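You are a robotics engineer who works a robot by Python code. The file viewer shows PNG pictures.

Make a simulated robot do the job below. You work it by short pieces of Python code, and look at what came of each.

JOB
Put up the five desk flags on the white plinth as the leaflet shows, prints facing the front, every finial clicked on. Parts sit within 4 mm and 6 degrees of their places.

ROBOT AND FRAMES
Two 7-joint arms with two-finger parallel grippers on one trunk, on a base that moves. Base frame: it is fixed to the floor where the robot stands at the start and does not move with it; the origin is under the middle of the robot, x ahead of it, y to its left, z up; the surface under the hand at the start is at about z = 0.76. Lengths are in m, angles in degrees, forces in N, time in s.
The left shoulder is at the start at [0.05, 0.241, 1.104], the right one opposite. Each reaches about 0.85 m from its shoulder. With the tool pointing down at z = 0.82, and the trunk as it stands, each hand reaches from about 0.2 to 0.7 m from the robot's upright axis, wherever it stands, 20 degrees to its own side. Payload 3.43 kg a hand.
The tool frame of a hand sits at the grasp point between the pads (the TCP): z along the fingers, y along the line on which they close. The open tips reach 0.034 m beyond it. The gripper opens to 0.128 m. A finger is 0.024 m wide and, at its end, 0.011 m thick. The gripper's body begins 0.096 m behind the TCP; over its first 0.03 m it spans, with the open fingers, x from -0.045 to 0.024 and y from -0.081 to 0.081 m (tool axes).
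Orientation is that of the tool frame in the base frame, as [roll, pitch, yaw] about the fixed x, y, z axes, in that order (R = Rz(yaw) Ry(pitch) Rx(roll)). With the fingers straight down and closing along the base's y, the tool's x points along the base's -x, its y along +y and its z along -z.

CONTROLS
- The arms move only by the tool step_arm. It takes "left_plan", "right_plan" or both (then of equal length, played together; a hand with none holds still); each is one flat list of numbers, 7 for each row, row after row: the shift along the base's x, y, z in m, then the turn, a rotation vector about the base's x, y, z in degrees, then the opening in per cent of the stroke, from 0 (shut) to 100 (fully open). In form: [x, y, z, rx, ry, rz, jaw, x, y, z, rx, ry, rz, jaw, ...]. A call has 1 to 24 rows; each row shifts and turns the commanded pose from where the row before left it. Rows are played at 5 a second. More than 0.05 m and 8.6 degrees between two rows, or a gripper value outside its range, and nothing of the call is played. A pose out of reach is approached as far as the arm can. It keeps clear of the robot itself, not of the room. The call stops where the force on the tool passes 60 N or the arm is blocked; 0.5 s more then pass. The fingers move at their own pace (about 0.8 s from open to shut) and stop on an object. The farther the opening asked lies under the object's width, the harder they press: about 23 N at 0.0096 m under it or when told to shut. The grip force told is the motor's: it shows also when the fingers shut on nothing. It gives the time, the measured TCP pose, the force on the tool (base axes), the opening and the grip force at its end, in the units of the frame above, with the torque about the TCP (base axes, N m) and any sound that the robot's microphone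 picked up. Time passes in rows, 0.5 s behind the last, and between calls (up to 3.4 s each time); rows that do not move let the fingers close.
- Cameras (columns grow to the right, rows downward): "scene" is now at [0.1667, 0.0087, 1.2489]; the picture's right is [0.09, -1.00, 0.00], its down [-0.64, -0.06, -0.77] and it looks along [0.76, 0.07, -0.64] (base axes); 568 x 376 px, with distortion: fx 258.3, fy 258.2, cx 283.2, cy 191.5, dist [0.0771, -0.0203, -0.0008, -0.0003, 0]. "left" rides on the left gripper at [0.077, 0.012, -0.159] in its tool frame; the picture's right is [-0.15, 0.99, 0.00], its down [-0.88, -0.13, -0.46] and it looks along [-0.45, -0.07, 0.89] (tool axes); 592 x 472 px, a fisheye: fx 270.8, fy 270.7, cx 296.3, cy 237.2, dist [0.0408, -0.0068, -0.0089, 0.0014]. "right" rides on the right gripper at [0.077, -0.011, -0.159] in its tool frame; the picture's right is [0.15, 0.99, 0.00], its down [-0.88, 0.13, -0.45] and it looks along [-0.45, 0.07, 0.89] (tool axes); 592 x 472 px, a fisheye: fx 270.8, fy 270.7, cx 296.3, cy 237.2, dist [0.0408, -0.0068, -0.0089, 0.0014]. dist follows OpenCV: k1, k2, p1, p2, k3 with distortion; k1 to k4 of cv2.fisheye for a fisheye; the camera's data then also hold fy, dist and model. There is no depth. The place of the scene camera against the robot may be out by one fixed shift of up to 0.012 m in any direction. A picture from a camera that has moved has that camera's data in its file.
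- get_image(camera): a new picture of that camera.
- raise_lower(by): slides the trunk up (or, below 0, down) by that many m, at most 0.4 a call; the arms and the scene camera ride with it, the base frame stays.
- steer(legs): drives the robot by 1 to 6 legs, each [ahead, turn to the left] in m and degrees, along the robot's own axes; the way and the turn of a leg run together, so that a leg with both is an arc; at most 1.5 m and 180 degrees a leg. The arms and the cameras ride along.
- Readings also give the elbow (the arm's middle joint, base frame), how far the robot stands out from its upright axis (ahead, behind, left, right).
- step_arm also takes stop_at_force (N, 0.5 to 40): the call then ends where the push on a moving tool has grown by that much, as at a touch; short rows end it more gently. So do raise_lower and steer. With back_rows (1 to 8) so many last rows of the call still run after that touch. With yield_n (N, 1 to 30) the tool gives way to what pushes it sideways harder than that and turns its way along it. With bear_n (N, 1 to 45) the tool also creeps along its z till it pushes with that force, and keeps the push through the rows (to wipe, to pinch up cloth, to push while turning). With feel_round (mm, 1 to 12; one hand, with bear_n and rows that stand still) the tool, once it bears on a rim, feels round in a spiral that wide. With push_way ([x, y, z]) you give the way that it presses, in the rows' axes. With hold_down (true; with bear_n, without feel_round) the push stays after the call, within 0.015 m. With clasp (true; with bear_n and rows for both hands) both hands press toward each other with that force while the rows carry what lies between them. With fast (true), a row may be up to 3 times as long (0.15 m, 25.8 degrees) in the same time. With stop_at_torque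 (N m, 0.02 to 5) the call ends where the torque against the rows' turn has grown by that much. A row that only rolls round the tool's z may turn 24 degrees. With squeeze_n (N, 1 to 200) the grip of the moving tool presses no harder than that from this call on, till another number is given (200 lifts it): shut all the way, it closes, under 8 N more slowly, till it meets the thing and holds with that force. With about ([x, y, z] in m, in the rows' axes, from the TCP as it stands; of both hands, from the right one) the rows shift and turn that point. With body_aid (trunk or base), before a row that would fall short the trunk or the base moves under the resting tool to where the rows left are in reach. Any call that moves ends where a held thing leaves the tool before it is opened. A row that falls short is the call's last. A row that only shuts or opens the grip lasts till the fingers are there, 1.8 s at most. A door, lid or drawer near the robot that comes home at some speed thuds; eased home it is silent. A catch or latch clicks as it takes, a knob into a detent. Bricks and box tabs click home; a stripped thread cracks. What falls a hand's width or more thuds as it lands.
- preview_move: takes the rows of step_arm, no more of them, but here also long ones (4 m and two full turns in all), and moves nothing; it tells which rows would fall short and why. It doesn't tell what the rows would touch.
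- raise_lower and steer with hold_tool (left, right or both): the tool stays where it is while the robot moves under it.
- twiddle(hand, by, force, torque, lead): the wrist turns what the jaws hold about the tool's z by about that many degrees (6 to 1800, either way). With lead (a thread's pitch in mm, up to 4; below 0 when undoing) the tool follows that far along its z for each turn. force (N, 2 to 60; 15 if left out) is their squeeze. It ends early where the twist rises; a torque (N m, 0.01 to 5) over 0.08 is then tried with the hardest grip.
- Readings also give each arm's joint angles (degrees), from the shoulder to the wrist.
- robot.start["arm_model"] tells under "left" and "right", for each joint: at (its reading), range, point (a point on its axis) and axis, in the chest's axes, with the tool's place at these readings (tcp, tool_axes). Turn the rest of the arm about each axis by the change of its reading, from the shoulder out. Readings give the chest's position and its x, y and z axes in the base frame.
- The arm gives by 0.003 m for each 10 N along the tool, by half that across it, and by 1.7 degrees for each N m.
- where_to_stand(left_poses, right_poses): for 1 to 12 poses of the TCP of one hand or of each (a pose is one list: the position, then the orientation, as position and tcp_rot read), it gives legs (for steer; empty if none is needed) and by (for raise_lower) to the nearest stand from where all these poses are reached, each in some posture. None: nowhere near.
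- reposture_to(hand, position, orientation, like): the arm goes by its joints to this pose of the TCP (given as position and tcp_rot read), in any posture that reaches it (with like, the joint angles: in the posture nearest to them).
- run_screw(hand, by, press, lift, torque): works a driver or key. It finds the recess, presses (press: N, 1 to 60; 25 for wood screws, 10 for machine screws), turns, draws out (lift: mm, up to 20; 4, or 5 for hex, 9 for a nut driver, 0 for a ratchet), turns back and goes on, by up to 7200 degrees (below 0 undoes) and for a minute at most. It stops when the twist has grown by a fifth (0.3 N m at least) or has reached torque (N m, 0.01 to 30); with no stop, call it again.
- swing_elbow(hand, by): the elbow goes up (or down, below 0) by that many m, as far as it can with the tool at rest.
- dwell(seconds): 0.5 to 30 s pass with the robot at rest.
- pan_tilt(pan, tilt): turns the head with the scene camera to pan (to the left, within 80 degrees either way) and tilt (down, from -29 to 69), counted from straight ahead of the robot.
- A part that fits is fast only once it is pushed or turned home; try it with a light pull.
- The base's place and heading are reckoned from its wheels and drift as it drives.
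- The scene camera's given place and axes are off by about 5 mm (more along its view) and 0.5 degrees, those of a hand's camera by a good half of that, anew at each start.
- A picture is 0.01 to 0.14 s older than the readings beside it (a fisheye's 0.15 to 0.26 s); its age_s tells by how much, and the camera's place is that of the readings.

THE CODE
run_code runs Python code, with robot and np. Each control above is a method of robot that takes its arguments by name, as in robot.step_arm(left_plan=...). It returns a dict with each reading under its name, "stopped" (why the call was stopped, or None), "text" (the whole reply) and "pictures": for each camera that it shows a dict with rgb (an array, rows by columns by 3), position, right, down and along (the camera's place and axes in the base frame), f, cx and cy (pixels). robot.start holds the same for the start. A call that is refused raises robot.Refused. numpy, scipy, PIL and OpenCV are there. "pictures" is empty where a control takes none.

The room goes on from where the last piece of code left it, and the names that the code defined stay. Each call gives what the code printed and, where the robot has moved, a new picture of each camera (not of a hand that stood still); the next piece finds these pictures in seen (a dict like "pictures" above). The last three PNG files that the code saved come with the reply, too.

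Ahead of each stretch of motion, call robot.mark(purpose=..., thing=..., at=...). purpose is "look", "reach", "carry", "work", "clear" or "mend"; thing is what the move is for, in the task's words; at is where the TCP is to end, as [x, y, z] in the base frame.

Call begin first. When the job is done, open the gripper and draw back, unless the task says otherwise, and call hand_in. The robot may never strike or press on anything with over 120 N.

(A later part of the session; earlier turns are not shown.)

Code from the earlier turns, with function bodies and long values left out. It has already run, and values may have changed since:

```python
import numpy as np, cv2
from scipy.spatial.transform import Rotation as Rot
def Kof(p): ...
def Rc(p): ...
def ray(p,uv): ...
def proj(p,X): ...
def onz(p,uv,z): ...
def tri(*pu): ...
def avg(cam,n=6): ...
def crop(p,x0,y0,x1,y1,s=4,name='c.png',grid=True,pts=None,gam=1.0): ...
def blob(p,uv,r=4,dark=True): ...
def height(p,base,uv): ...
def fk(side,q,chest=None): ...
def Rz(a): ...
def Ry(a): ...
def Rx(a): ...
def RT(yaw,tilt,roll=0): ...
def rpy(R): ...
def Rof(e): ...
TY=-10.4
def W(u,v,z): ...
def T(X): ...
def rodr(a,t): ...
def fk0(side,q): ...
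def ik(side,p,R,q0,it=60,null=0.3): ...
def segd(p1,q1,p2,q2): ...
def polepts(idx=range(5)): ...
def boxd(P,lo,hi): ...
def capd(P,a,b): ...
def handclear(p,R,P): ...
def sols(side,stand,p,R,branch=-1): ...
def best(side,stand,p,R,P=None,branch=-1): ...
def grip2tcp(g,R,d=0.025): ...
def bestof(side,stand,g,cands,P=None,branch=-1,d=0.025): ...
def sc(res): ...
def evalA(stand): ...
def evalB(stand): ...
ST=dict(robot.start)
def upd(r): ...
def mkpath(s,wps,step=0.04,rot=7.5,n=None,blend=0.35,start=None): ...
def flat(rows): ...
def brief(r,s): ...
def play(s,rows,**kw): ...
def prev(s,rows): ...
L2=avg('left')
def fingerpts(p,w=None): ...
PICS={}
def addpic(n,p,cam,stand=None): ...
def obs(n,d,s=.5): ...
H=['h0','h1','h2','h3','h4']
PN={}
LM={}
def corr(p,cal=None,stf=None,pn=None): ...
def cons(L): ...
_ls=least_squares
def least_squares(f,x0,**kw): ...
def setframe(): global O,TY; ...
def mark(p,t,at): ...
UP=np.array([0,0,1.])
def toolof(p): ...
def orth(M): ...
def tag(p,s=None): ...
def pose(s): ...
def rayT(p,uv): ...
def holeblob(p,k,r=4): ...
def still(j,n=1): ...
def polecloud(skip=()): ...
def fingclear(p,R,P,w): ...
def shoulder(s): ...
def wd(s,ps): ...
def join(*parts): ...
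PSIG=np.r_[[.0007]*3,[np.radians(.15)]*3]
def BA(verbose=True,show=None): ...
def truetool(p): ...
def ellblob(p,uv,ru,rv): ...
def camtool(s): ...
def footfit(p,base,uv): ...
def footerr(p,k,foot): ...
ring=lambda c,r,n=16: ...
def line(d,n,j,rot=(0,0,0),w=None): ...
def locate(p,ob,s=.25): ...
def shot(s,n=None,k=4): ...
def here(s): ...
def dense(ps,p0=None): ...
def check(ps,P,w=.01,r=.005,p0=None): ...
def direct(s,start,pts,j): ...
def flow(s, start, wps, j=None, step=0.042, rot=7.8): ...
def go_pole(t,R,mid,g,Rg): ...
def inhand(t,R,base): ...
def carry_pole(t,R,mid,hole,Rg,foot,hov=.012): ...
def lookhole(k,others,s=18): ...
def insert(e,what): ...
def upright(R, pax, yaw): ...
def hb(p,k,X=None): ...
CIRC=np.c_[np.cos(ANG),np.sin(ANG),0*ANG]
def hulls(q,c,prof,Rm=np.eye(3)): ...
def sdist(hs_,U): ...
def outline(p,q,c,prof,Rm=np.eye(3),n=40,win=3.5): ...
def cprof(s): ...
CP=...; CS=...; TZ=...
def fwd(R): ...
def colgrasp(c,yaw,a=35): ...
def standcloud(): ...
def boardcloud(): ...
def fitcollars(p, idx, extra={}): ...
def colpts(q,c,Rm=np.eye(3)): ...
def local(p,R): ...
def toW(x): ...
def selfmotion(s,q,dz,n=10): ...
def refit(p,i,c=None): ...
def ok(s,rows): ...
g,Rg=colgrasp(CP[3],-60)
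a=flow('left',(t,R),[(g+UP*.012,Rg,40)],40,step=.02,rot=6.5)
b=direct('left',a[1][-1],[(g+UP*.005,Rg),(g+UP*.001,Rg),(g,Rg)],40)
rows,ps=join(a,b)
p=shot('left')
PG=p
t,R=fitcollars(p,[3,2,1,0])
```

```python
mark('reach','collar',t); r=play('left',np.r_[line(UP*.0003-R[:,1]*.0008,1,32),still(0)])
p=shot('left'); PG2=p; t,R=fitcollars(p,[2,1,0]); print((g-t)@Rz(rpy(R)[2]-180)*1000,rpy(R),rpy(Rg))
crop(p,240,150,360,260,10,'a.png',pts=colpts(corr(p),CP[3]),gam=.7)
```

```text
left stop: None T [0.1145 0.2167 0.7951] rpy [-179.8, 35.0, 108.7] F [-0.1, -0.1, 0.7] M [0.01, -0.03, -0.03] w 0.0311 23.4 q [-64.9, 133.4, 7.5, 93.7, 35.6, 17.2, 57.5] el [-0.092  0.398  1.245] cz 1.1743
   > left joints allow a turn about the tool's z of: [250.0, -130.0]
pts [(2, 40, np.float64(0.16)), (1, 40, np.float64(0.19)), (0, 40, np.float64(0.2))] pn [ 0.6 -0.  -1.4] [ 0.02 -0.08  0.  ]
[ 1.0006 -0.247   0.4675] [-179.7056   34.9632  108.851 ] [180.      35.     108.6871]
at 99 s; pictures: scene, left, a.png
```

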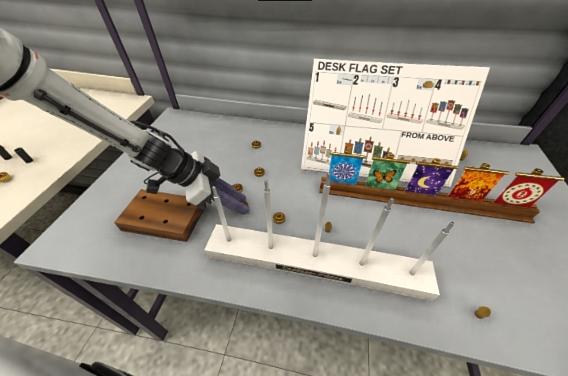

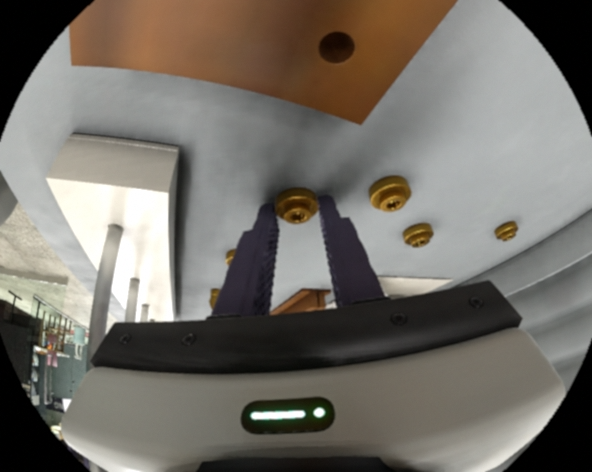

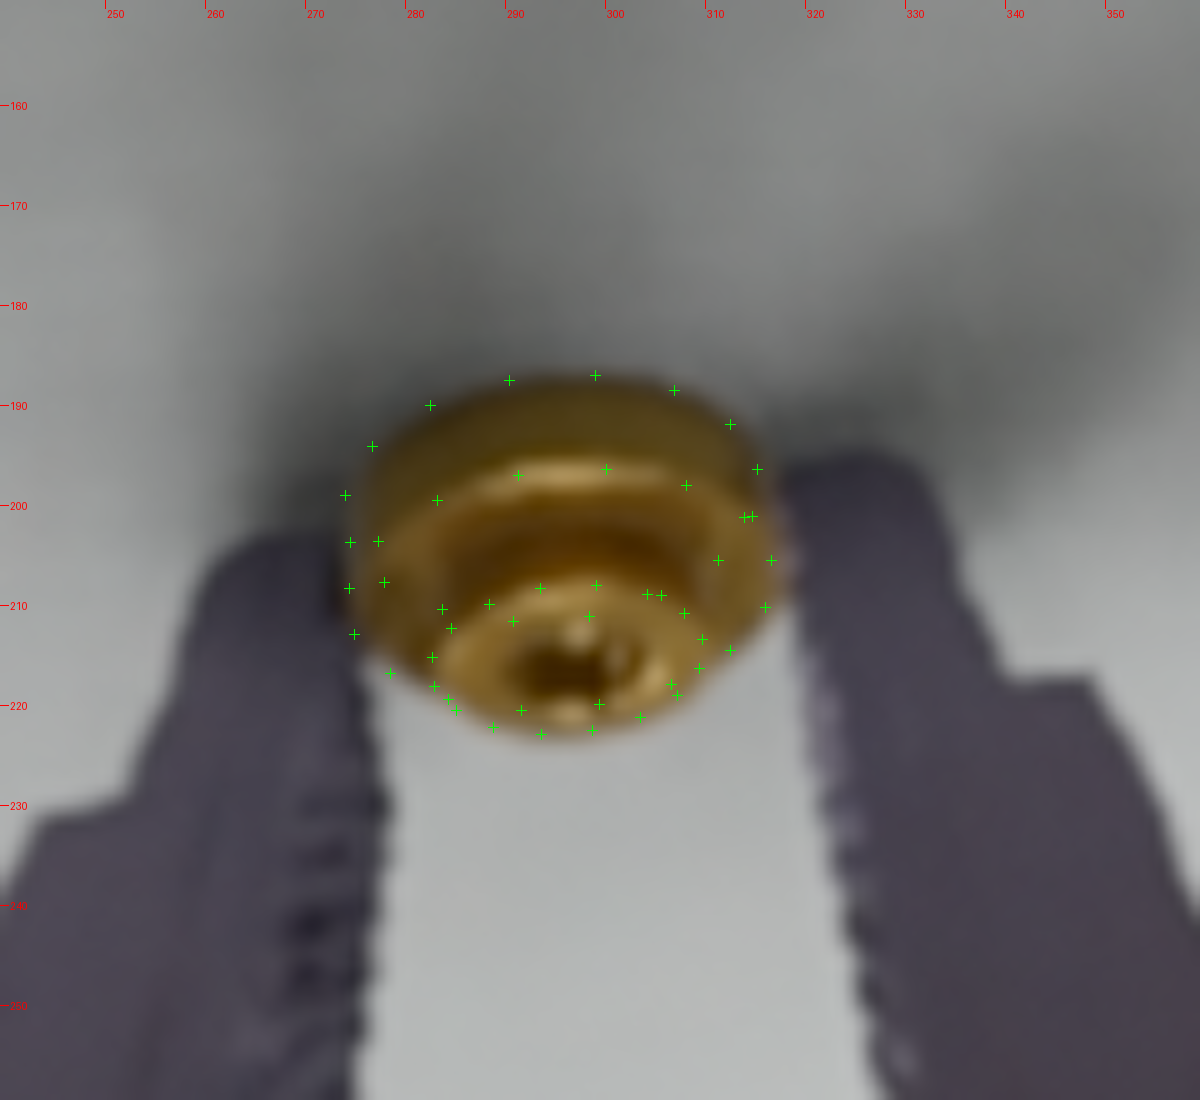

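```python
def colinhand(p,t,R,c):
    ct=camtool('left'); c0_=(c-t)@R; Rm=R.T@Rz(0)
    return c0_,Rm
ch,Rch=colinhand(p,t,R,CP[3]); ch[1]=.0003; print(ch)
TIP={0:.9700,1:1.0040,2:1.0390,3:1.0040,4:.9700}
def over(i,yaw,a_,ch,h):
    Rg=RT(TY+yaw,a_); return LM[H[i]]*[1,1,0]+UP*(TIP[i]+h)-Rg@ch,Rg
gh,Rh=over(0,-55,35,ch,.007)
a=direct('left',(t,R),[(t+UP*.012,R),(t+UP*.04,R)],0)
b=flow('left',a[1][-1],[(W(.115,.225,.99),R),(gh+UP*.028+Rz(TY)@[.035,0,0],Rh),(gh+UP*.012,Rh)],0,step=.04)
c=direct('left',b[1][-1],[(gh+UP*.003,Rh),(gh,Rh),(gh,Rh)],0)
rows,ps=join(a,b,c); ok('left',np.r_[rows,line(-UP*.18,4,0)]); check(ps,polecloud(),w=.031,p0=(t,R)); print(wd('left',ps))
def colclear(ps,ch,p0):
    P=polecloud(); best=9
    for p_,R_ in dense(ps,p0)[1]:
        c=p_+R_@ch; L=P-c; d=np.hypot(np.maximum(np.hypot(L[:,0],L[:,1])-.021,0),np.maximum(np.maximum(-L[:,2],L[:,2]-.014),0)).min(); best=min(best,d)
    return best
print(colclear(ps,ch,(t,R)))
mark('carry','collar',gh); r=play('left',rows)
p=shot('left'); Sx=avg('scene',4);tag(Sx,'scene');addpic('S40',Sx,'scene')
tipw=LM['h0']*[1,1,0]+UP*TIP[0]
crop(p,255,140,335,235,12,'a.png',pts=np.r_[proj(corr(p),[tipw,tipw-UP*.025]),proj(camtool('left'),ch+(CIRC[::2]*.016)@Rch.T)],gam=.8)
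crop(p,100,0,500,200,3,'b.png',pts=proj(corr(p),[LM[k] for k in LM]+CP))
crop(Sx,185,145,245,205,16,'c.png',pts=proj(corr(Sx),[tipw,tipw-UP*.025,p['tp']+p['tR']@ch]))
```

```text
[0.0105 0.0003 0.0363]
hand clear 0.025 at 1.8, finger clear 0.013 at 11.8, rows 13
[0.441 0.431 0.42  0.413 0.409 0.402 0.377 0.343 0.309 0.277 0.276 0.275 0.275]
0.00749999999999984
left stop: None T [-0.0059  0.2071  1.0115] rpy [179.9, 35.0, 113.2] F [-0.2, 0.6, -0.7] M [-0.03, 0.02, -0.02] w 0.0311 23.1 q [0.7, 140.4, -22.6, 133.7, -9.4, 18.4, 114.8] el [-0.282  0.419  1.409] cz 1.174
   > left joints allow a turn about the tool's z of: [340.0, -80.0]
at 101 s; pictures: scene, left, a.png, b.png, c.png
```

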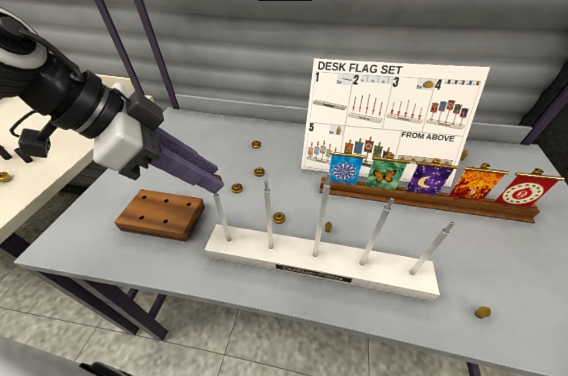

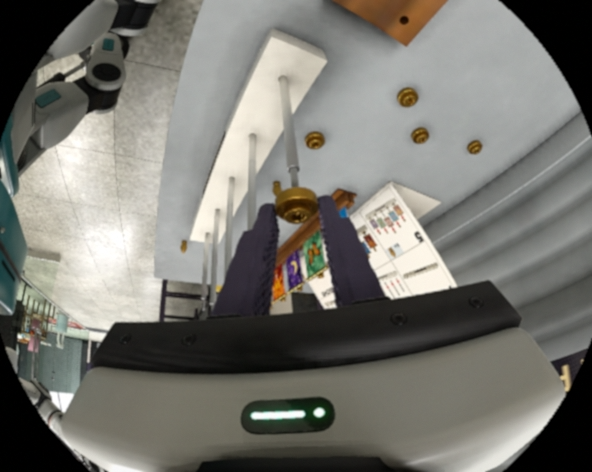

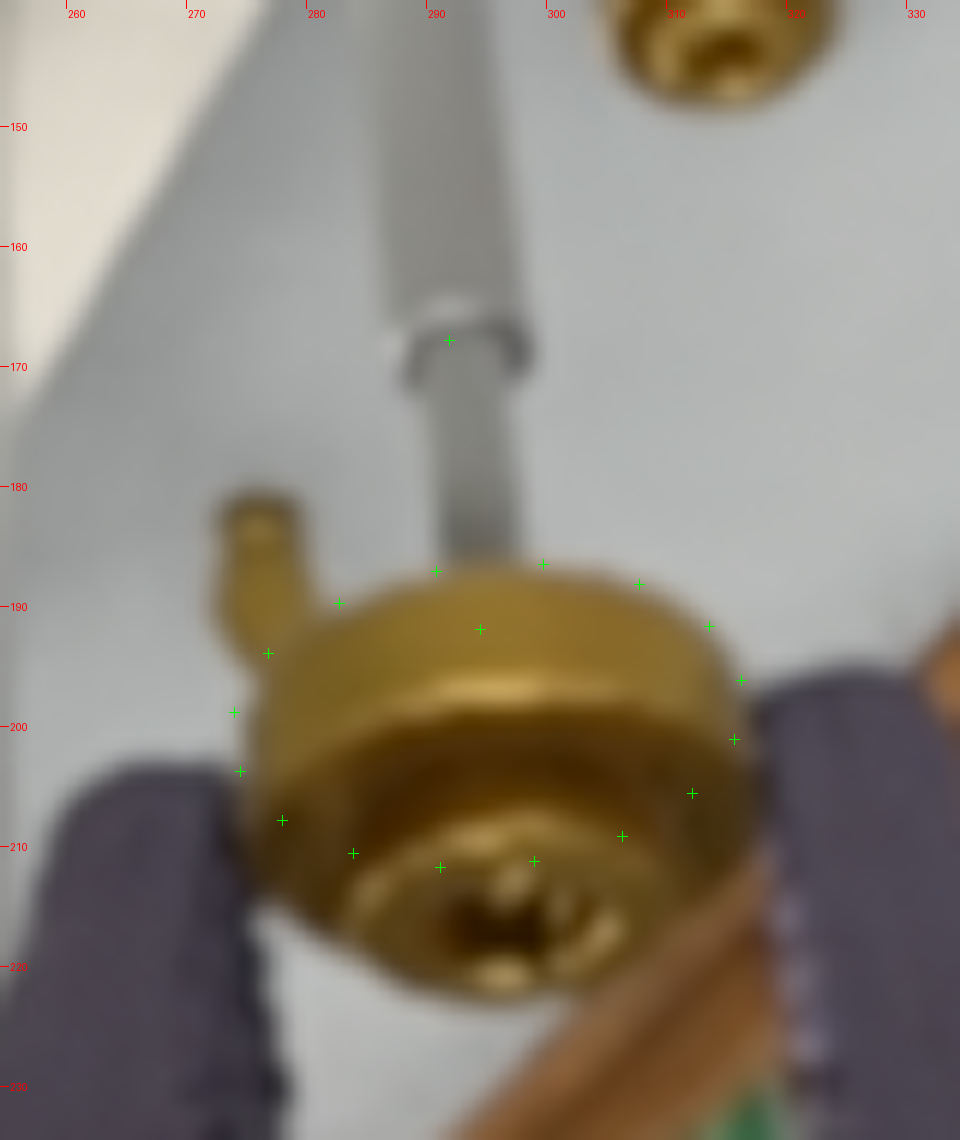

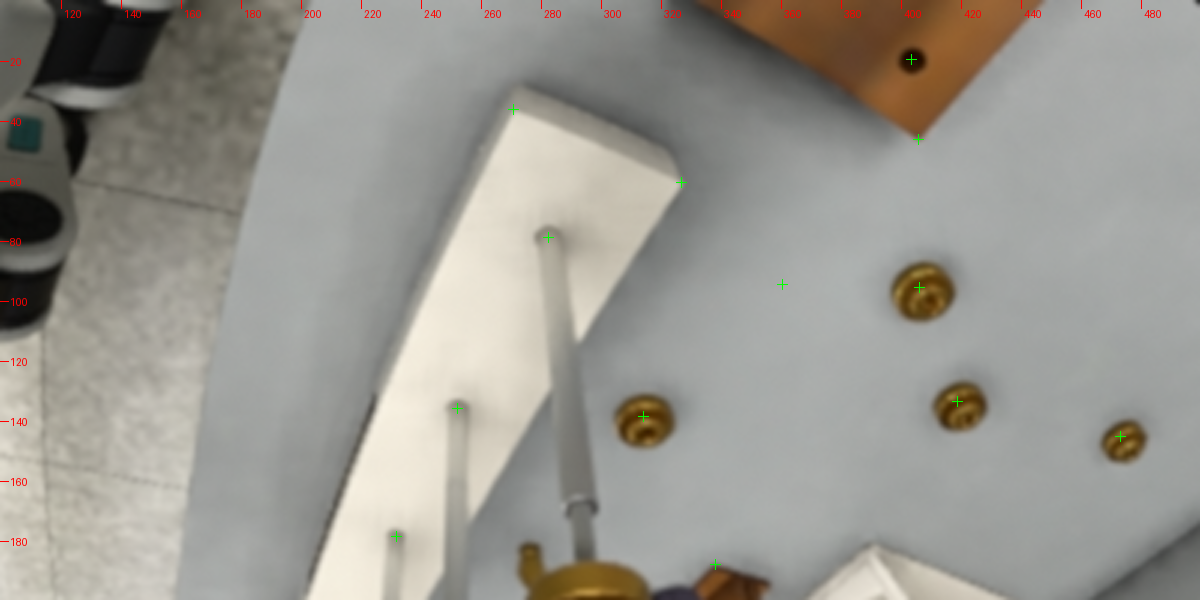

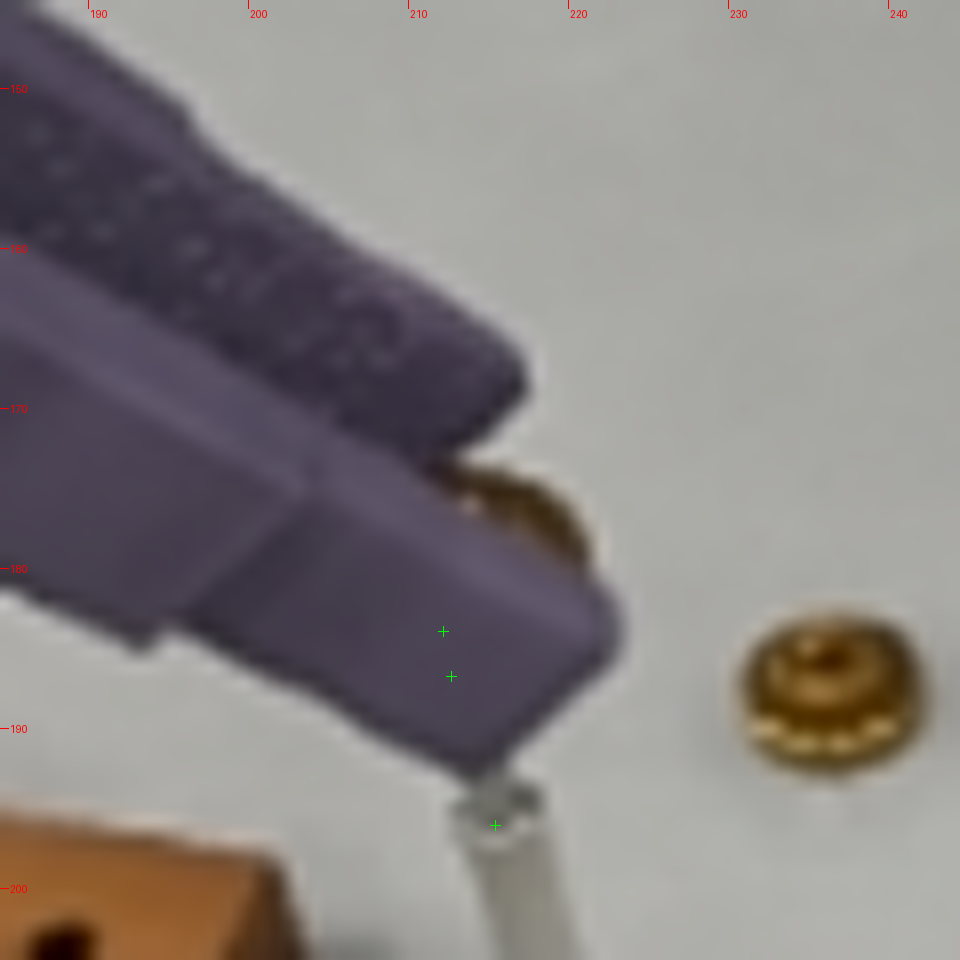

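```python
p=shot('left')
t,R=fitcollars(p,[4,2,1,0],extra=dict(bE=hb(p,'bE'),pBL=(326.8,60.3),sBR=(405.7,45.8)))
def locscene(S,idx,ob={}):
    D=[(i,outline(S,corr(S),CP[i],cprof(CS),win=3)) for i in idx]; D=[d for d in D if len(d[1])>=15]
    def f(x):
        q=corr(S,pn=x)
        return np.concatenate([sdist(hulls(q,CP[i],cprof(CS)),U)/1. for i,U in D]+[(proj(q,LM[k])-uv)/.4 for k,uv in ob.items()]+[x/PSIG])
    PN[S['name']]=_ls(f,np.zeros(6),x_scale=.001).x; print('scene pn',(PN[S['name']][:3]*1000).round(1),np.degrees(PN[S['name']][3:]).round(2))
locscene(Sx,[4,2,1,0],dict(pFL=(203.6,249.6),pFR=(439.1,294.6),pBR=(432,261)))
X,res=tri((corr(p),(293.2,169.8)),(corr(Sx),(215.5,195))); print(T(X),res,T(LM['h0']))
C=t+R@ch; f1=Rz(rpy(R)[2]-180); print((X-C)@f1*1000, T(C))
```

```text
pts [(4, 40, np.float64(0.18)), (2, 40, np.float64(0.12)), (1, 40, np.float64(0.12)), (0, 40, np.float64(0.11))] pn [ 0.2  0.3 -0.5] [-0.07  0.01 -0.04]
scene pn [-0.3  0.   0.1] [ 0.04 -0.05 -0.03]
[0.0011 0.1968 0.9469] [0.2, 0.2] [-0.      0.1965  0.7965]
[ -0.182    1.1089 -29.9486] [0.0003 0.196  0.9769]
at 101 s; pictures: none, as the robot has not moved
```

```python
d=(X-C)*[1,1,0]-f1[:,1]*.0003
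rows=line(-UP*.037,13,0,w=[3,2,2,3,6,6,4,2,1.5,1.5,1.5,2,2.5]); rows[0,:3]+=d
ok('left',rows); mark('work','collar onto the pole',t+d-UP*.18)
r=play('left',rows,stop_at_force=3)
p=shot('left'); t,R=fitcollars(p,[4,2,1,0]); C=t+R@ch; print((X-C)@f1*1000, T(C))
crop(p,255,160,335,255,12,'a.png',gam=.7)
```

```text
left stop: stopped in row 12 (left hand): the force on the tool changed by as much as was asked; the commanded pose now lies on the row's line, as far along as the tool got T [-0.0063  0.2065  0.983 ] rpy [179.9, 35.0, 113.6] F [0.0, -0.7, 0.1] M [-0.02, 0.03, 0.0] w 0.0311 23.4 q [-4.4, 137.3, -22.7, 134.1, -10.6, 12.8, 112.8] el [-0.264  0.424  1.394] cz 1.1739
   > left joints allow a turn about the tool's z of: [340.0, -100.0]
   > stopped in row 12 (left hand): the force on the tool changed by as much as was asked; the commanded pose now lies on the row's line, as far along as the tool got
pts [(4, 40, np.float64(0.19)), (2, 40, np.float64(0.15)), (1, 40, np.float64(0.14)), (0, 40, np.float64(0.14))] pn [0.2 0.2 0.3] [-0.03 -0.04 -0.03]
[-0.6172  0.2199 -0.3973] [0.0013 0.1961 0.9473]
at 104 s; pictures: scene, left, a.png
```

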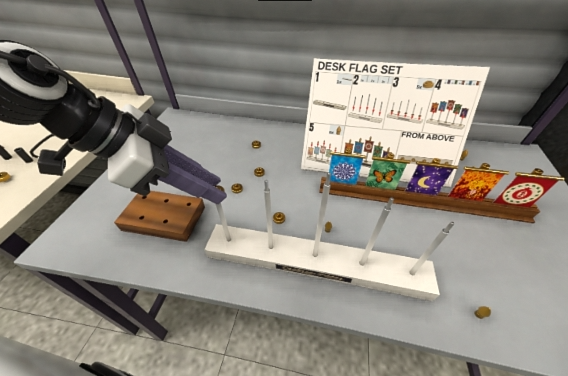

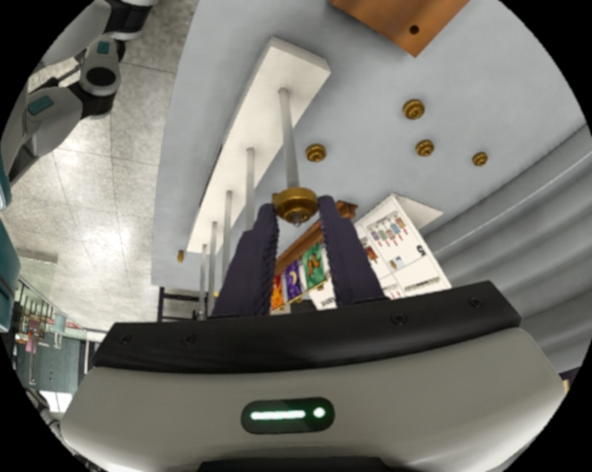

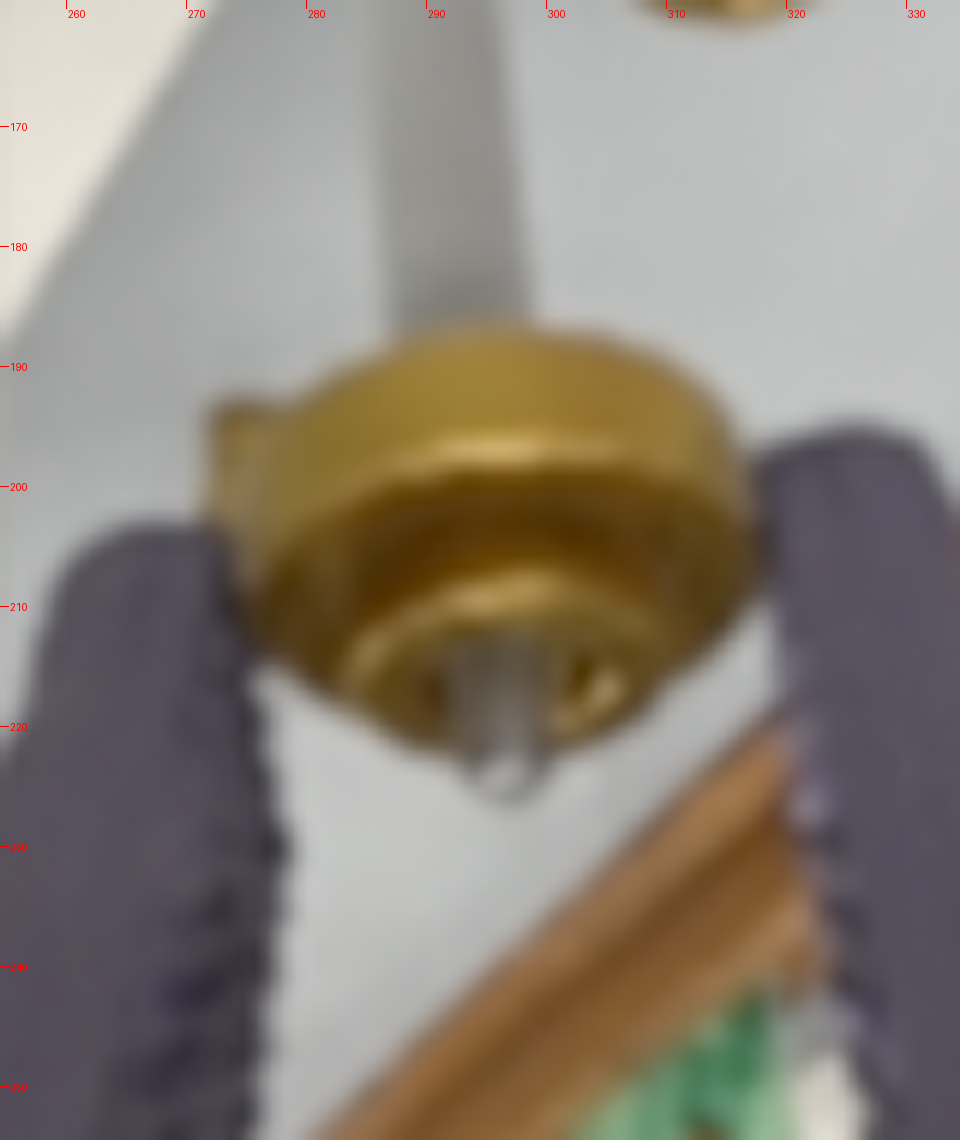

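```python
ct=camtool('left'); up_t=R.T@UP
def fitheld(p,R,c,excl=True):
    ct=camtool('left'); Rm=R.T
    for it in range(3):
        U=outline(p,ct,c,cprof(CS),Rm,n=72,win=2.5)
        x=_ls(lambda x:np.r_[sdist(hulls(ct,c+Rm@[x[0],x[1],0],cprof(CS),Rm),U)],np.zeros(2),x_scale=.001,loss='soft_l1',f_scale=.3); c=c+Rm@[x.x[0],x.x[1],0]
    print('held',c,len(U),x.fun.std().round(2)); return c
ch2=fitheld(p,R,ch)
def rr(c,r_,z): return proj(ct,c+(CIRC[::2]*r_+[0,0,z])@R)
crop(p,270,170,325,235,18,'a.png',pts=np.r_[rr(ch2,.003,.023),rr(ch2,.005,-.012),rr(ch2,CS[2],CS[3]),rr(ch2,CS[0],0)],gam=.7)
a=np.asarray(p['rgb']).mean(2)
for v in(165,175,183): print(v,a[v,282:304].round().astype(int))
print(proj(ct,[ch2+up_t*z for z in(-.035,-.025,-.015,0,.014,.023)]))
```

```text
held [0.0104 0.0007 0.0364] 45 0.19
165 [142 143 142 137 130 126 121 119 118 115 115 113 111 110 119 140 157 163 162 162 162 161]
175 [156 157 157 151 136 124 118 116 115 114 112 111 111 111 112 120 141 162 169 168 167 166]
183 [156 158 160 157 144 126 113 107 104 100  97  96  96  96  99 105 118 139 160 166 166 165]
[[292.0227 165.895 ]
 [293.0071 174.951 ]
 [294.0478 184.5488]
 [295.7199 200.0188]
 [297.4059 215.6798]
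 [298.5555 226.394 ]]
at 104 s; pictures: a.png
```

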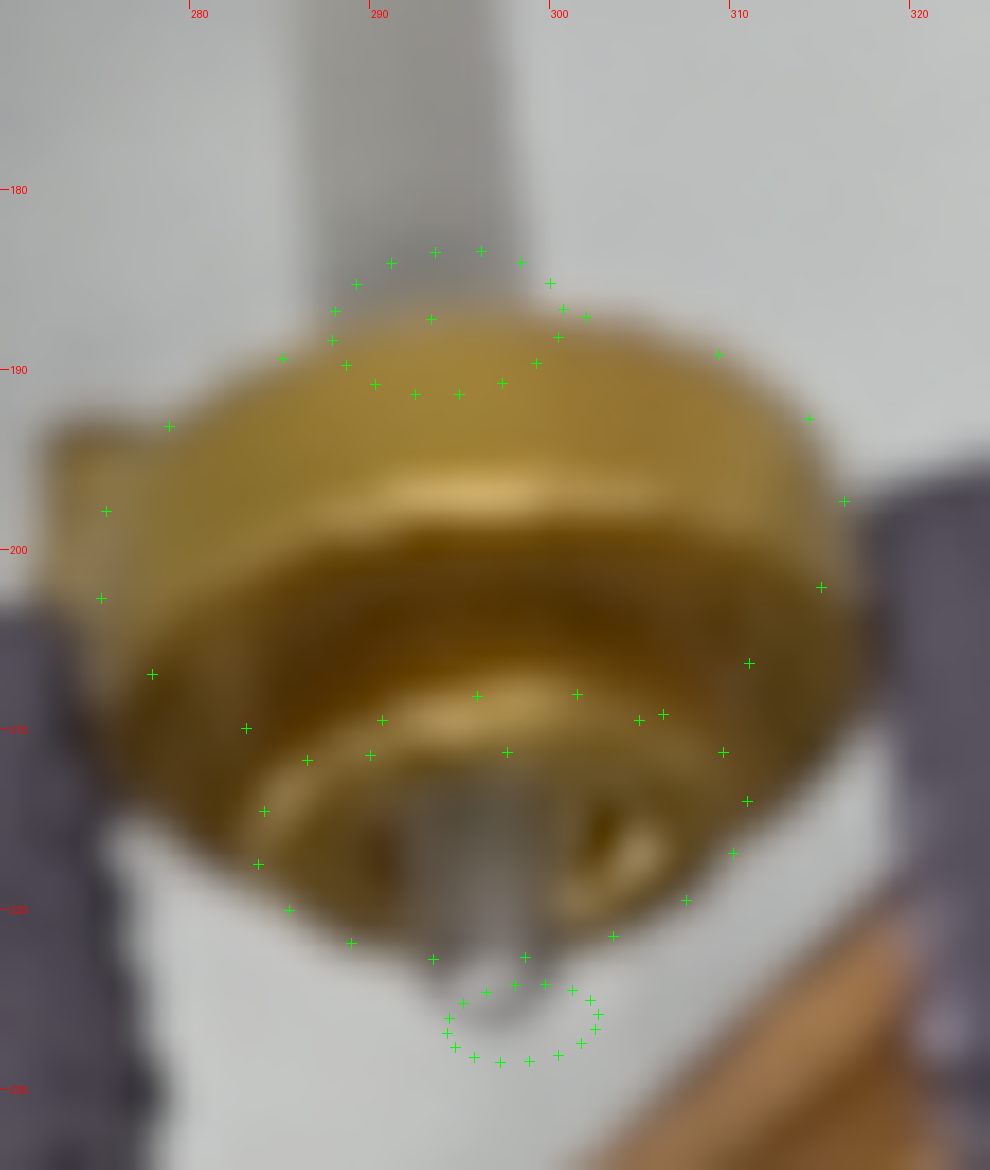

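```python
f1=Rz(rpy(R)[2]-180)
rows=np.r_[line(-f1[:,1]*.0009-f1[:,0]*.0004+UP*.0003,1,0),still(0),line(-UP*.012,6,0,w=[1,1.5,1.5,2,3,3])]
r=play('left',rows,stop_at_force=3)
p=shot('left'); t,R=fitcollars(p,[4,2,1,0]); C=t+R@ch; print((X-C)@f1*1000, T(C))
crop(p,270,170,325,245,14,'a.png',pts=np.r_[rr(ch2,.005,-.012)],gam=.7)
a=np.asarray(p['rgb']).mean(2)
for v in(175,183): print(v,a[v,282:304].round().astype(int))
```

```text
left stop: stopped in row 5 (left hand): the force on the tool changed by as much as was asked; the commanded pose now lies on the row's line, as far along as the tool got T [-0.0081  0.206   0.9819] rpy [179.9, 35.0, 113.6] F [-0.9, 0.1, 0.3] M [-0.03, -0.01, -0.04] w 0.0311 22.8 q [-4.3, 137.4, -22.8, 134.3, -10.5, 12.7, 112.8] el [-0.264  0.424  1.394] cz 1.1739
   > left joints allow a turn about the tool's z of: [340.0, -100.0]
   > stopped in row 5 (left hand): the force on the tool changed by as much as was asked; the commanded pose now lies on the row's line, as far along as the tool got
pts [(4, 40, np.float64(0.18)), (2, 40, np.float64(0.15)), (1, 40, np.float64(0.12)), (0, 40, np.float64(0.13))] pn [-0.4  0.1 -0.1] [-0.   -0.06  0.01]
[-0.2002  1.2883  0.1265] [0.0001 0.1959 0.9468]
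175 [154 157 159 160 155 143 127 120 119 118 116 114 114 113 112 112 114 129 152 162 163 163]
183 [156 157 158 159 157 151 138 121 111 105 101  99  97  96  94  94  97 103 122 149 164 166]
at 106 s; pictures: scene, a.png
```

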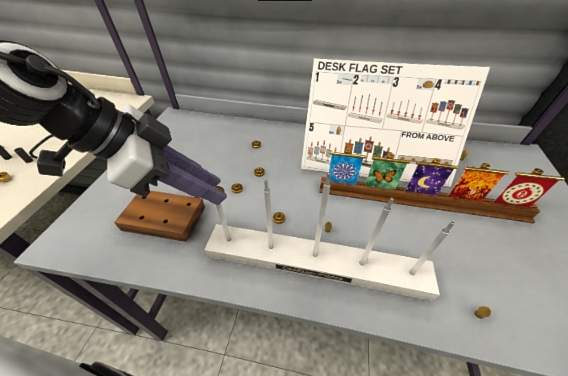

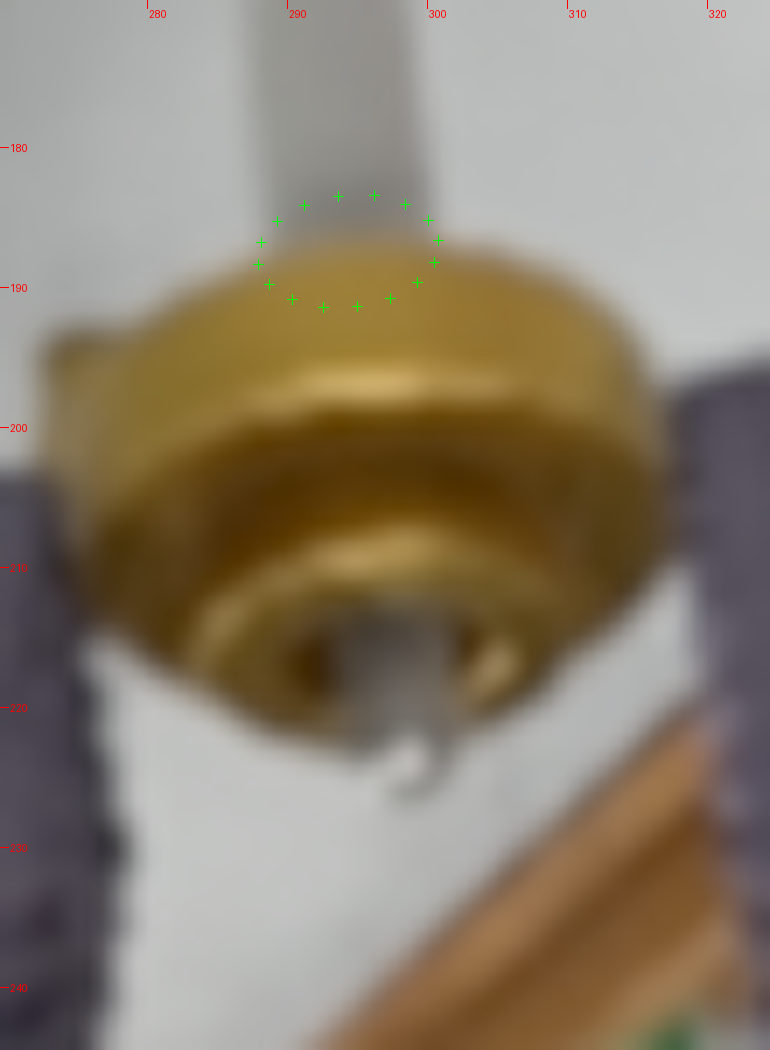

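```python
q=corr(L2)
bA=LM['bA']; tA=LM['tA']
def axispt(z): return np.r_[(bA+(tA-bA)*(z-bA[2])/(tA[2]-bA[2]))[:2],z]
crop(L2,278,245,308,295,24,'a.png',pts=proj(q,ring(axispt(.9469),.005,12)+ring(axispt(.9669),.003,8)+[axispt(.9699)]),gam=1.2)
Sy=avg('scene',8);tag(Sy,'scene');addpic('S41',Sy,'scene');locscene(Sy,[4,2,1,0],dict(pFL=(203.6,249.6),pFR=(439.1,294.6),pBR=(432,261)))
C2=t+R@ch2
crop(Sy,198,178,238,218,26,'b.png',pts=proj(corr(Sy),ring(C2+UP*.008,.016,24)+ring(C2,.016,24)+[C2-UP*z for z in(.03,.04,.05,.06)]),gam=.8)
```

```text
scene pn [-0.3  0.   0.1] [ 0.04 -0.05 -0.03]
at 106 s; pictures: a.png, b.png
```

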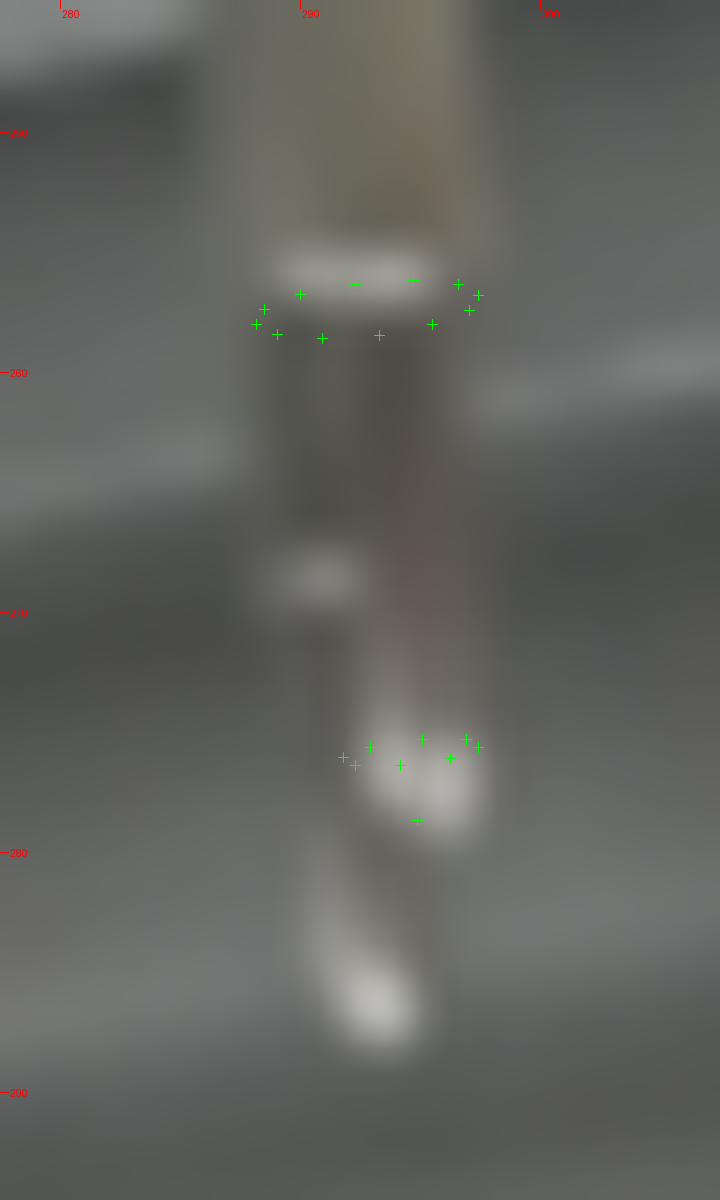

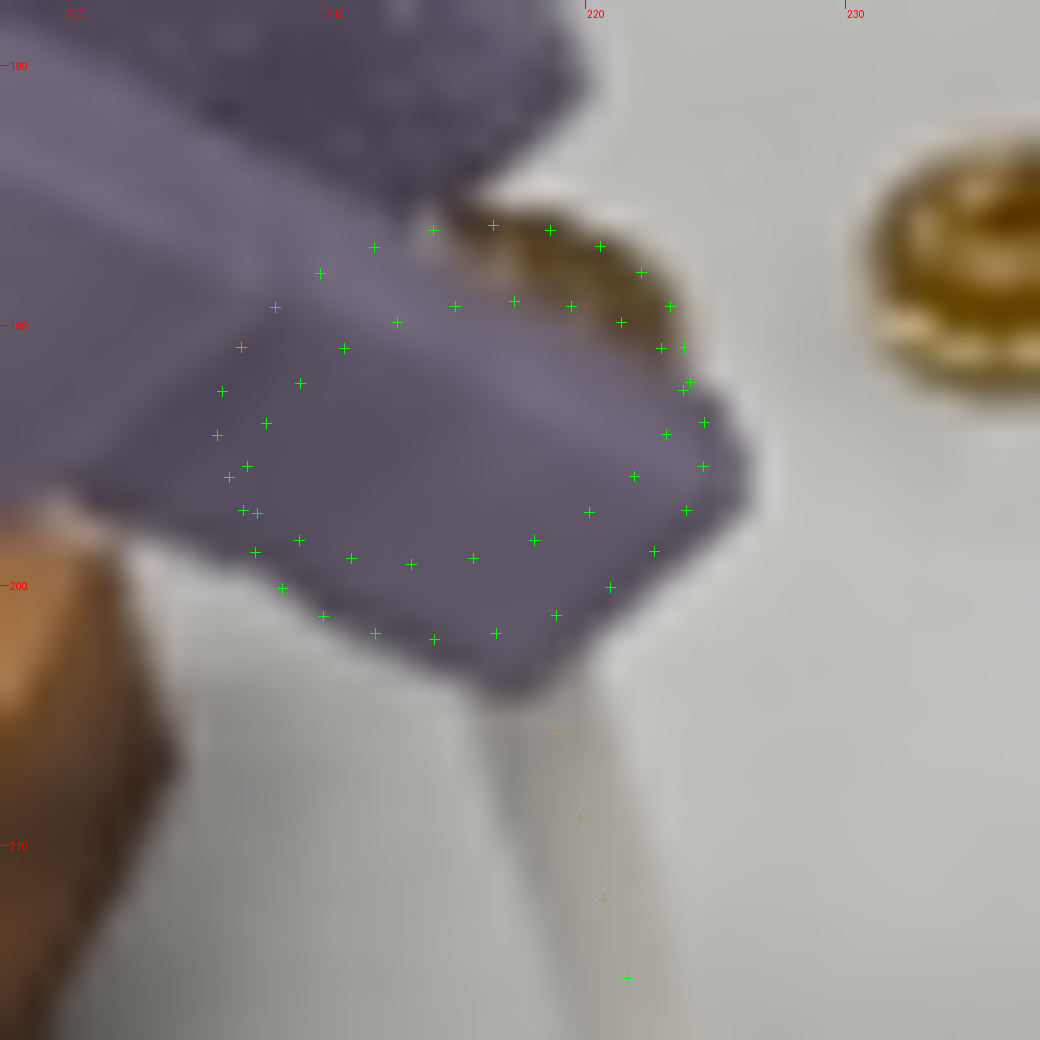

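```python
rows=np.r_[line(f1[:,1]*.0002-f1[:,0]*.0011+UP*.0005,1,0),still(0),line(-UP*.012,6,0,w=[1,1.5,1.5,2,3,3])]
r=play('left',rows,stop_at_force=3)
p=shot('left'); t,R=fitcollars(p,[4,2,1,0]); C=t+R@ch; print((X-C)@f1*1000, T(C))
crop(p,270,170,325,245,14,'a.png',pts=np.r_[rr(ch2,.005,-.012)],gam=.7)
a=np.asarray(p['rgb']).mean(2)
for v in(175,183): print(v,a[v,282:304].round().astype(int))
```

```text
left stop: stopped in row 5 (left hand): the force on the tool changed by as much as was asked; the commanded pose now lies on the row's line, as far along as the tool got T [-0.0077  0.2071  0.982 ] rpy [179.9, 35.0, 113.6] F [0.6, -0.3, -0.9] M [-0.01, 0.02, -0.01] w 0.0311 23.2 q [-4.0, 137.2, -23.3, 134.2, -10.6, 12.9, 112.4] el [-0.263  0.43   1.392] cz 1.1739
   > left joints allow a turn about the tool's z of: [340.0, -100.0]
   > stopped in row 5 (left hand): the force on the tool changed by as much as was asked; the commanded pose now lies on the row's line, as far along as the tool got
pts [(4, 40, np.float64(0.2)), (2, 40, np.float64(0.16)), (1, 40, np.float64(0.15)), (0, 40, np.float64(0.21))] pn [ 0.1 -0.5 -0.3] [-0.02 -0.02  0.06]
[1.616  0.7329 0.2056] [-0.0004  0.1977  0.9467]
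175 [152 153 156 155 149 136 123 118 117 116 114 114 113 112 112 115 124 141 158 163 163 162]
183 [155 156 157 157 155 145 130 116 108 105 102 101  98  97  98 101 106 118 140 157 163 164]
at 108 s; pictures: scene, a.png
```

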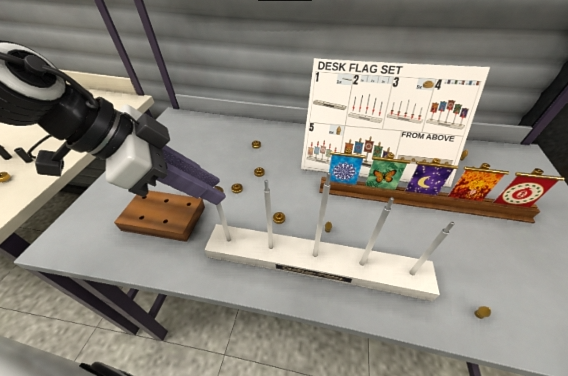

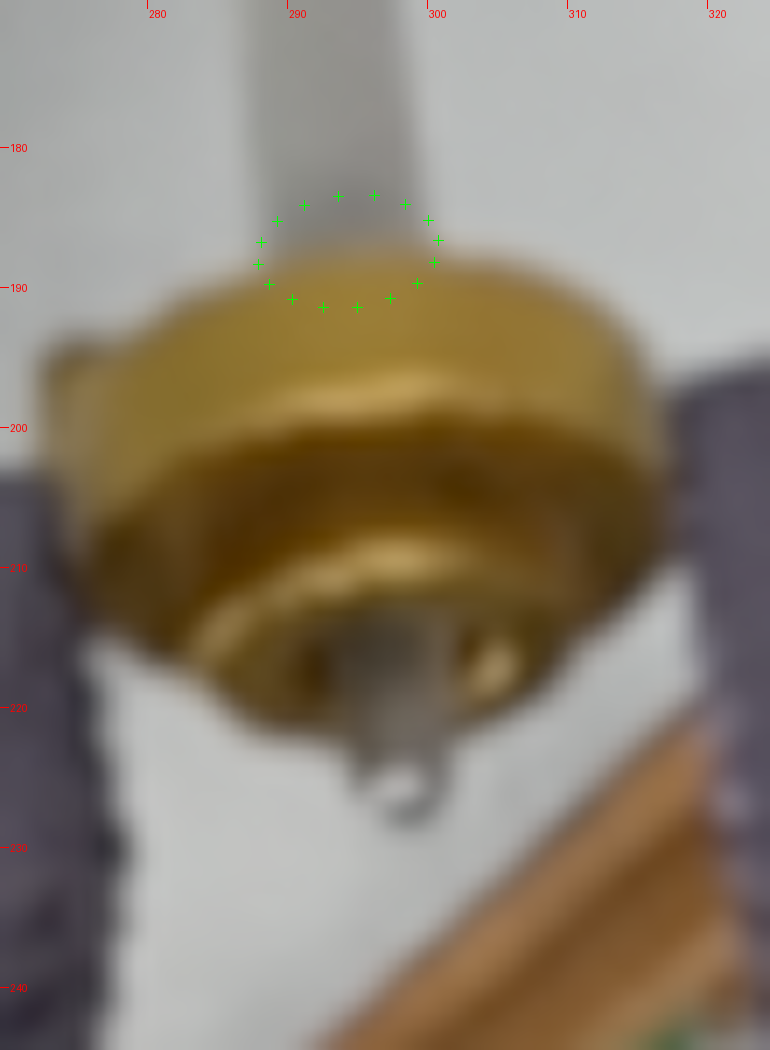

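```python
def fitheld2(p,R,c,verbose=True):
    ct=camtool('left'); f1=Rz(rpy(R)[2]-180); x=np.zeros(3)
    def mk(x):
        Rm=R.T@f1@Ry(np.degrees(x[2])); cc=c+R.T@f1@np.array([x[0],x[1],.005])-Rm@[0,0,.005]; return cc,Rm
    for it in range(3):
        cc,Rm=mk(x); U=outline(p,ct,cc,cprof(CS),Rm,n=90,win=2.5)
        s=_ls(lambda x:sdist(hulls(ct,mk(x)[0],cprof(CS),mk(x)[1]),U),x,x_scale=[.001,.001,.03],loss='soft_l1',f_scale=.3); x=s.x
    if verbose: print(p['name'],'shift',(x[:2]*1000).round(2),'near side up by',np.degrees(x[2]).round(1),len(U),s.fun.std().round(2))
    return mk(x)+(np.degrees(x[2]),)
for n in list(PICS)[-9:]:
    if PICS[n]['cam']=='left' and PICS[n]['w']<.04 and PICS[n]['w']>.02: fitheld2(PICS[n],R,ch2)
```

```text
L37 shift [ 0.97 -0.12] near side up by -0.2 34 0.12
L38 shift [ 0.37 -0.04] near side up by -3.4 42 0.16
L39 shift [ 0.35 -0.04] near side up by -3.4 42 0.15
L40 shift [ 0.34 -0.03] near side up by -3.4 57 0.23
L41 shift [ 0.38 -0.02] near side up by -3.8 57 0.23
L42 shift [ 0.41 -0.05] near side up by -1.3 58 0.31
at 108 s; pictures: none, as the robot has not moved
```

```python
r=play('left',still(0,2),bear_n=4,feel_round=2.5,push_way=[0,0,-1])
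p=shot('left'); t,R=fitcollars(p,[4,2,1,0]); C=t+R@ch; print((X-C)@f1*1000, T(C),rpy(R)); _=fitheld2(p,R,ch2)
crop(p,260,160,335,275,10,'a.png',pts=np.r_[rr(ch2,.005,-.012)],gam=.7)
```

```text
left stop: None T [-0.0075  0.2072  0.9023] rpy [179.9, 35.0, 113.6] F [0.0, -0.5, 0.1] M [-0.01, 0.01, 0.02] w 0.0311 23.1 q [-20.8, 127.9, -19.5, 132.1, -14.0, 0.7, 106.7] el [-0.204  0.449  1.341] cz 1.174
   > left joints allow a turn about the tool's z of: [360.0, -240.0]
pts [(4, 19, np.float64(0.11)), (2, 40, np.float64(0.12)), (1, 40, np.float64(0.15)), (0, 40, np.float64(0.17))] pn [ 1.8 -0.1  0. ] [-0.03 -0.07 -0.02]
[ 1.2417  0.9011 78.8524] [-0.0004  0.1973  0.8681] [179.905   35.0813 113.749 ]
L43 shift [ 0.4  -0.25] near side up by -1.0 51 0.18
at 120 s; pictures: scene, left, a.png
```

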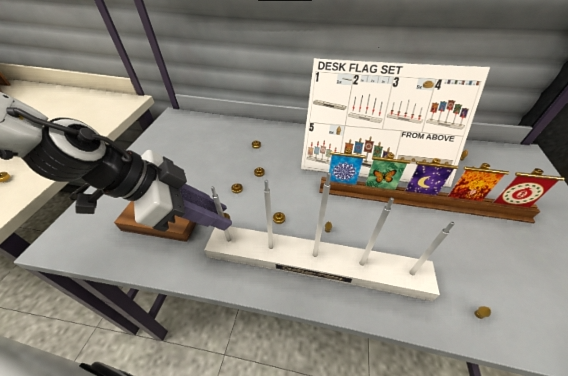

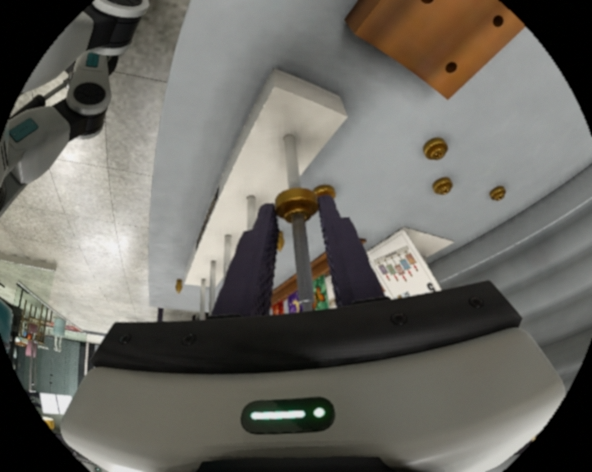

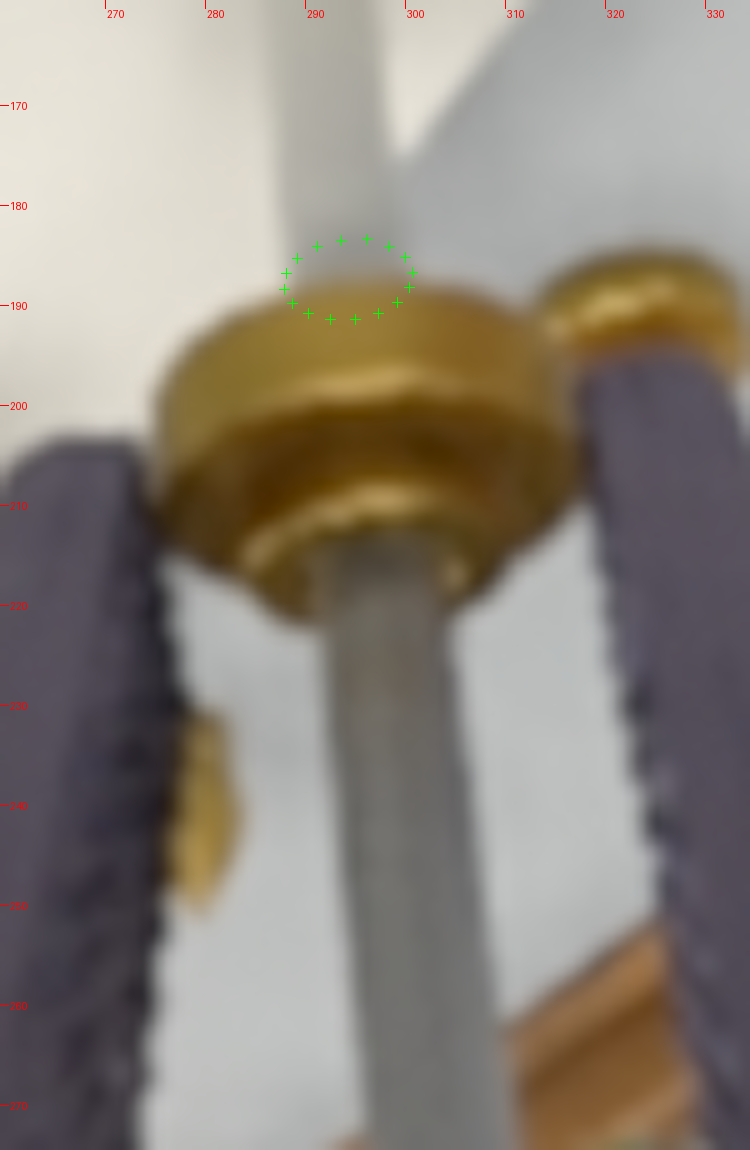

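```python
rem=C[2]-LM['h0'][2]
rows=np.r_[line(-UP*(rem-.006),4,0),line(-UP*.010,4,0,w=[3,2,2,3])]; rows[0,:3]+=(LM['h0']-C)*[1,1,0]*.7
ok('left',rows); r=play('left',rows,stop_at_force=4)
p=shot('left'); t,R=fitcollars(p,[2,1,0],extra=dict(bE=hb(p,'bE'))); C=t+R@ch; print(T(C),rpy(R))
crop(p,240,150,355,265,9,'a.png',gam=.8)
_=selfmotion('left',ST['left_joint angles'],-.24,8)
```

```text
left stop: stopped in row 8 (left hand): the force on the tool changed by as much as was asked; the commanded pose now lies on the row's line, as far along as the tool got T [-0.0083  0.2072  0.832 ] rpy [179.9, 35.0, 113.6] F [0.1, 0.2, 0.4] M [-0.04, 0.02, -0.06] w 0.0311 22.8 q [-40.7, 120.0, -9.0, 126.4, -16.4, -6.5, 101.4] el [-0.17   0.463  1.276] cz 1.1739
   > left joints allow a turn about the tool's z of: [340.0, -230.0]
   > stopped in row 8 (left hand): the force on the tool changed by as much as was asked; the commanded pose now lies on the row's line, as far along as the tool got
pts [(2, 40, np.float64(0.14)), (1, 40, np.float64(0.18)), (0, 40, np.float64(0.19))] pn [ 0.4  1.8 -0.1] [ 0.03 -0.08  0.03]
[-0.0011  0.1973  0.7968] [179.93    35.0477 113.727 ]
[-38. 111.  -7. 126.  48. -10.  32.] [-0.196  0.489  1.247]
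[-35. 103.  -5. 126.  64. -17.  11.] [-0.22   0.508  1.216]
[-31.  95.  -5. 126.  69. -24.   3.] [-0.242  0.519  1.186]
[-43.  88.  11. 126.  70. -31.  -3.] [-0.261  0.524  1.156]
[-33.  82.   5. 126.  71. -37.  -7.] [-0.279  0.525  1.126]
[-30.  75.   5. 126.  70. -43. -11.] [-0.295  0.522  1.096]
[-28.  69.   7. 126.  69. -50. -14.] [-0.309  0.515  1.066]
[-26.  62.   8. 126.  68. -56. -17.] [-0.322  0.503  1.036]
at 124 s; pictures: scene, left, a.png
```

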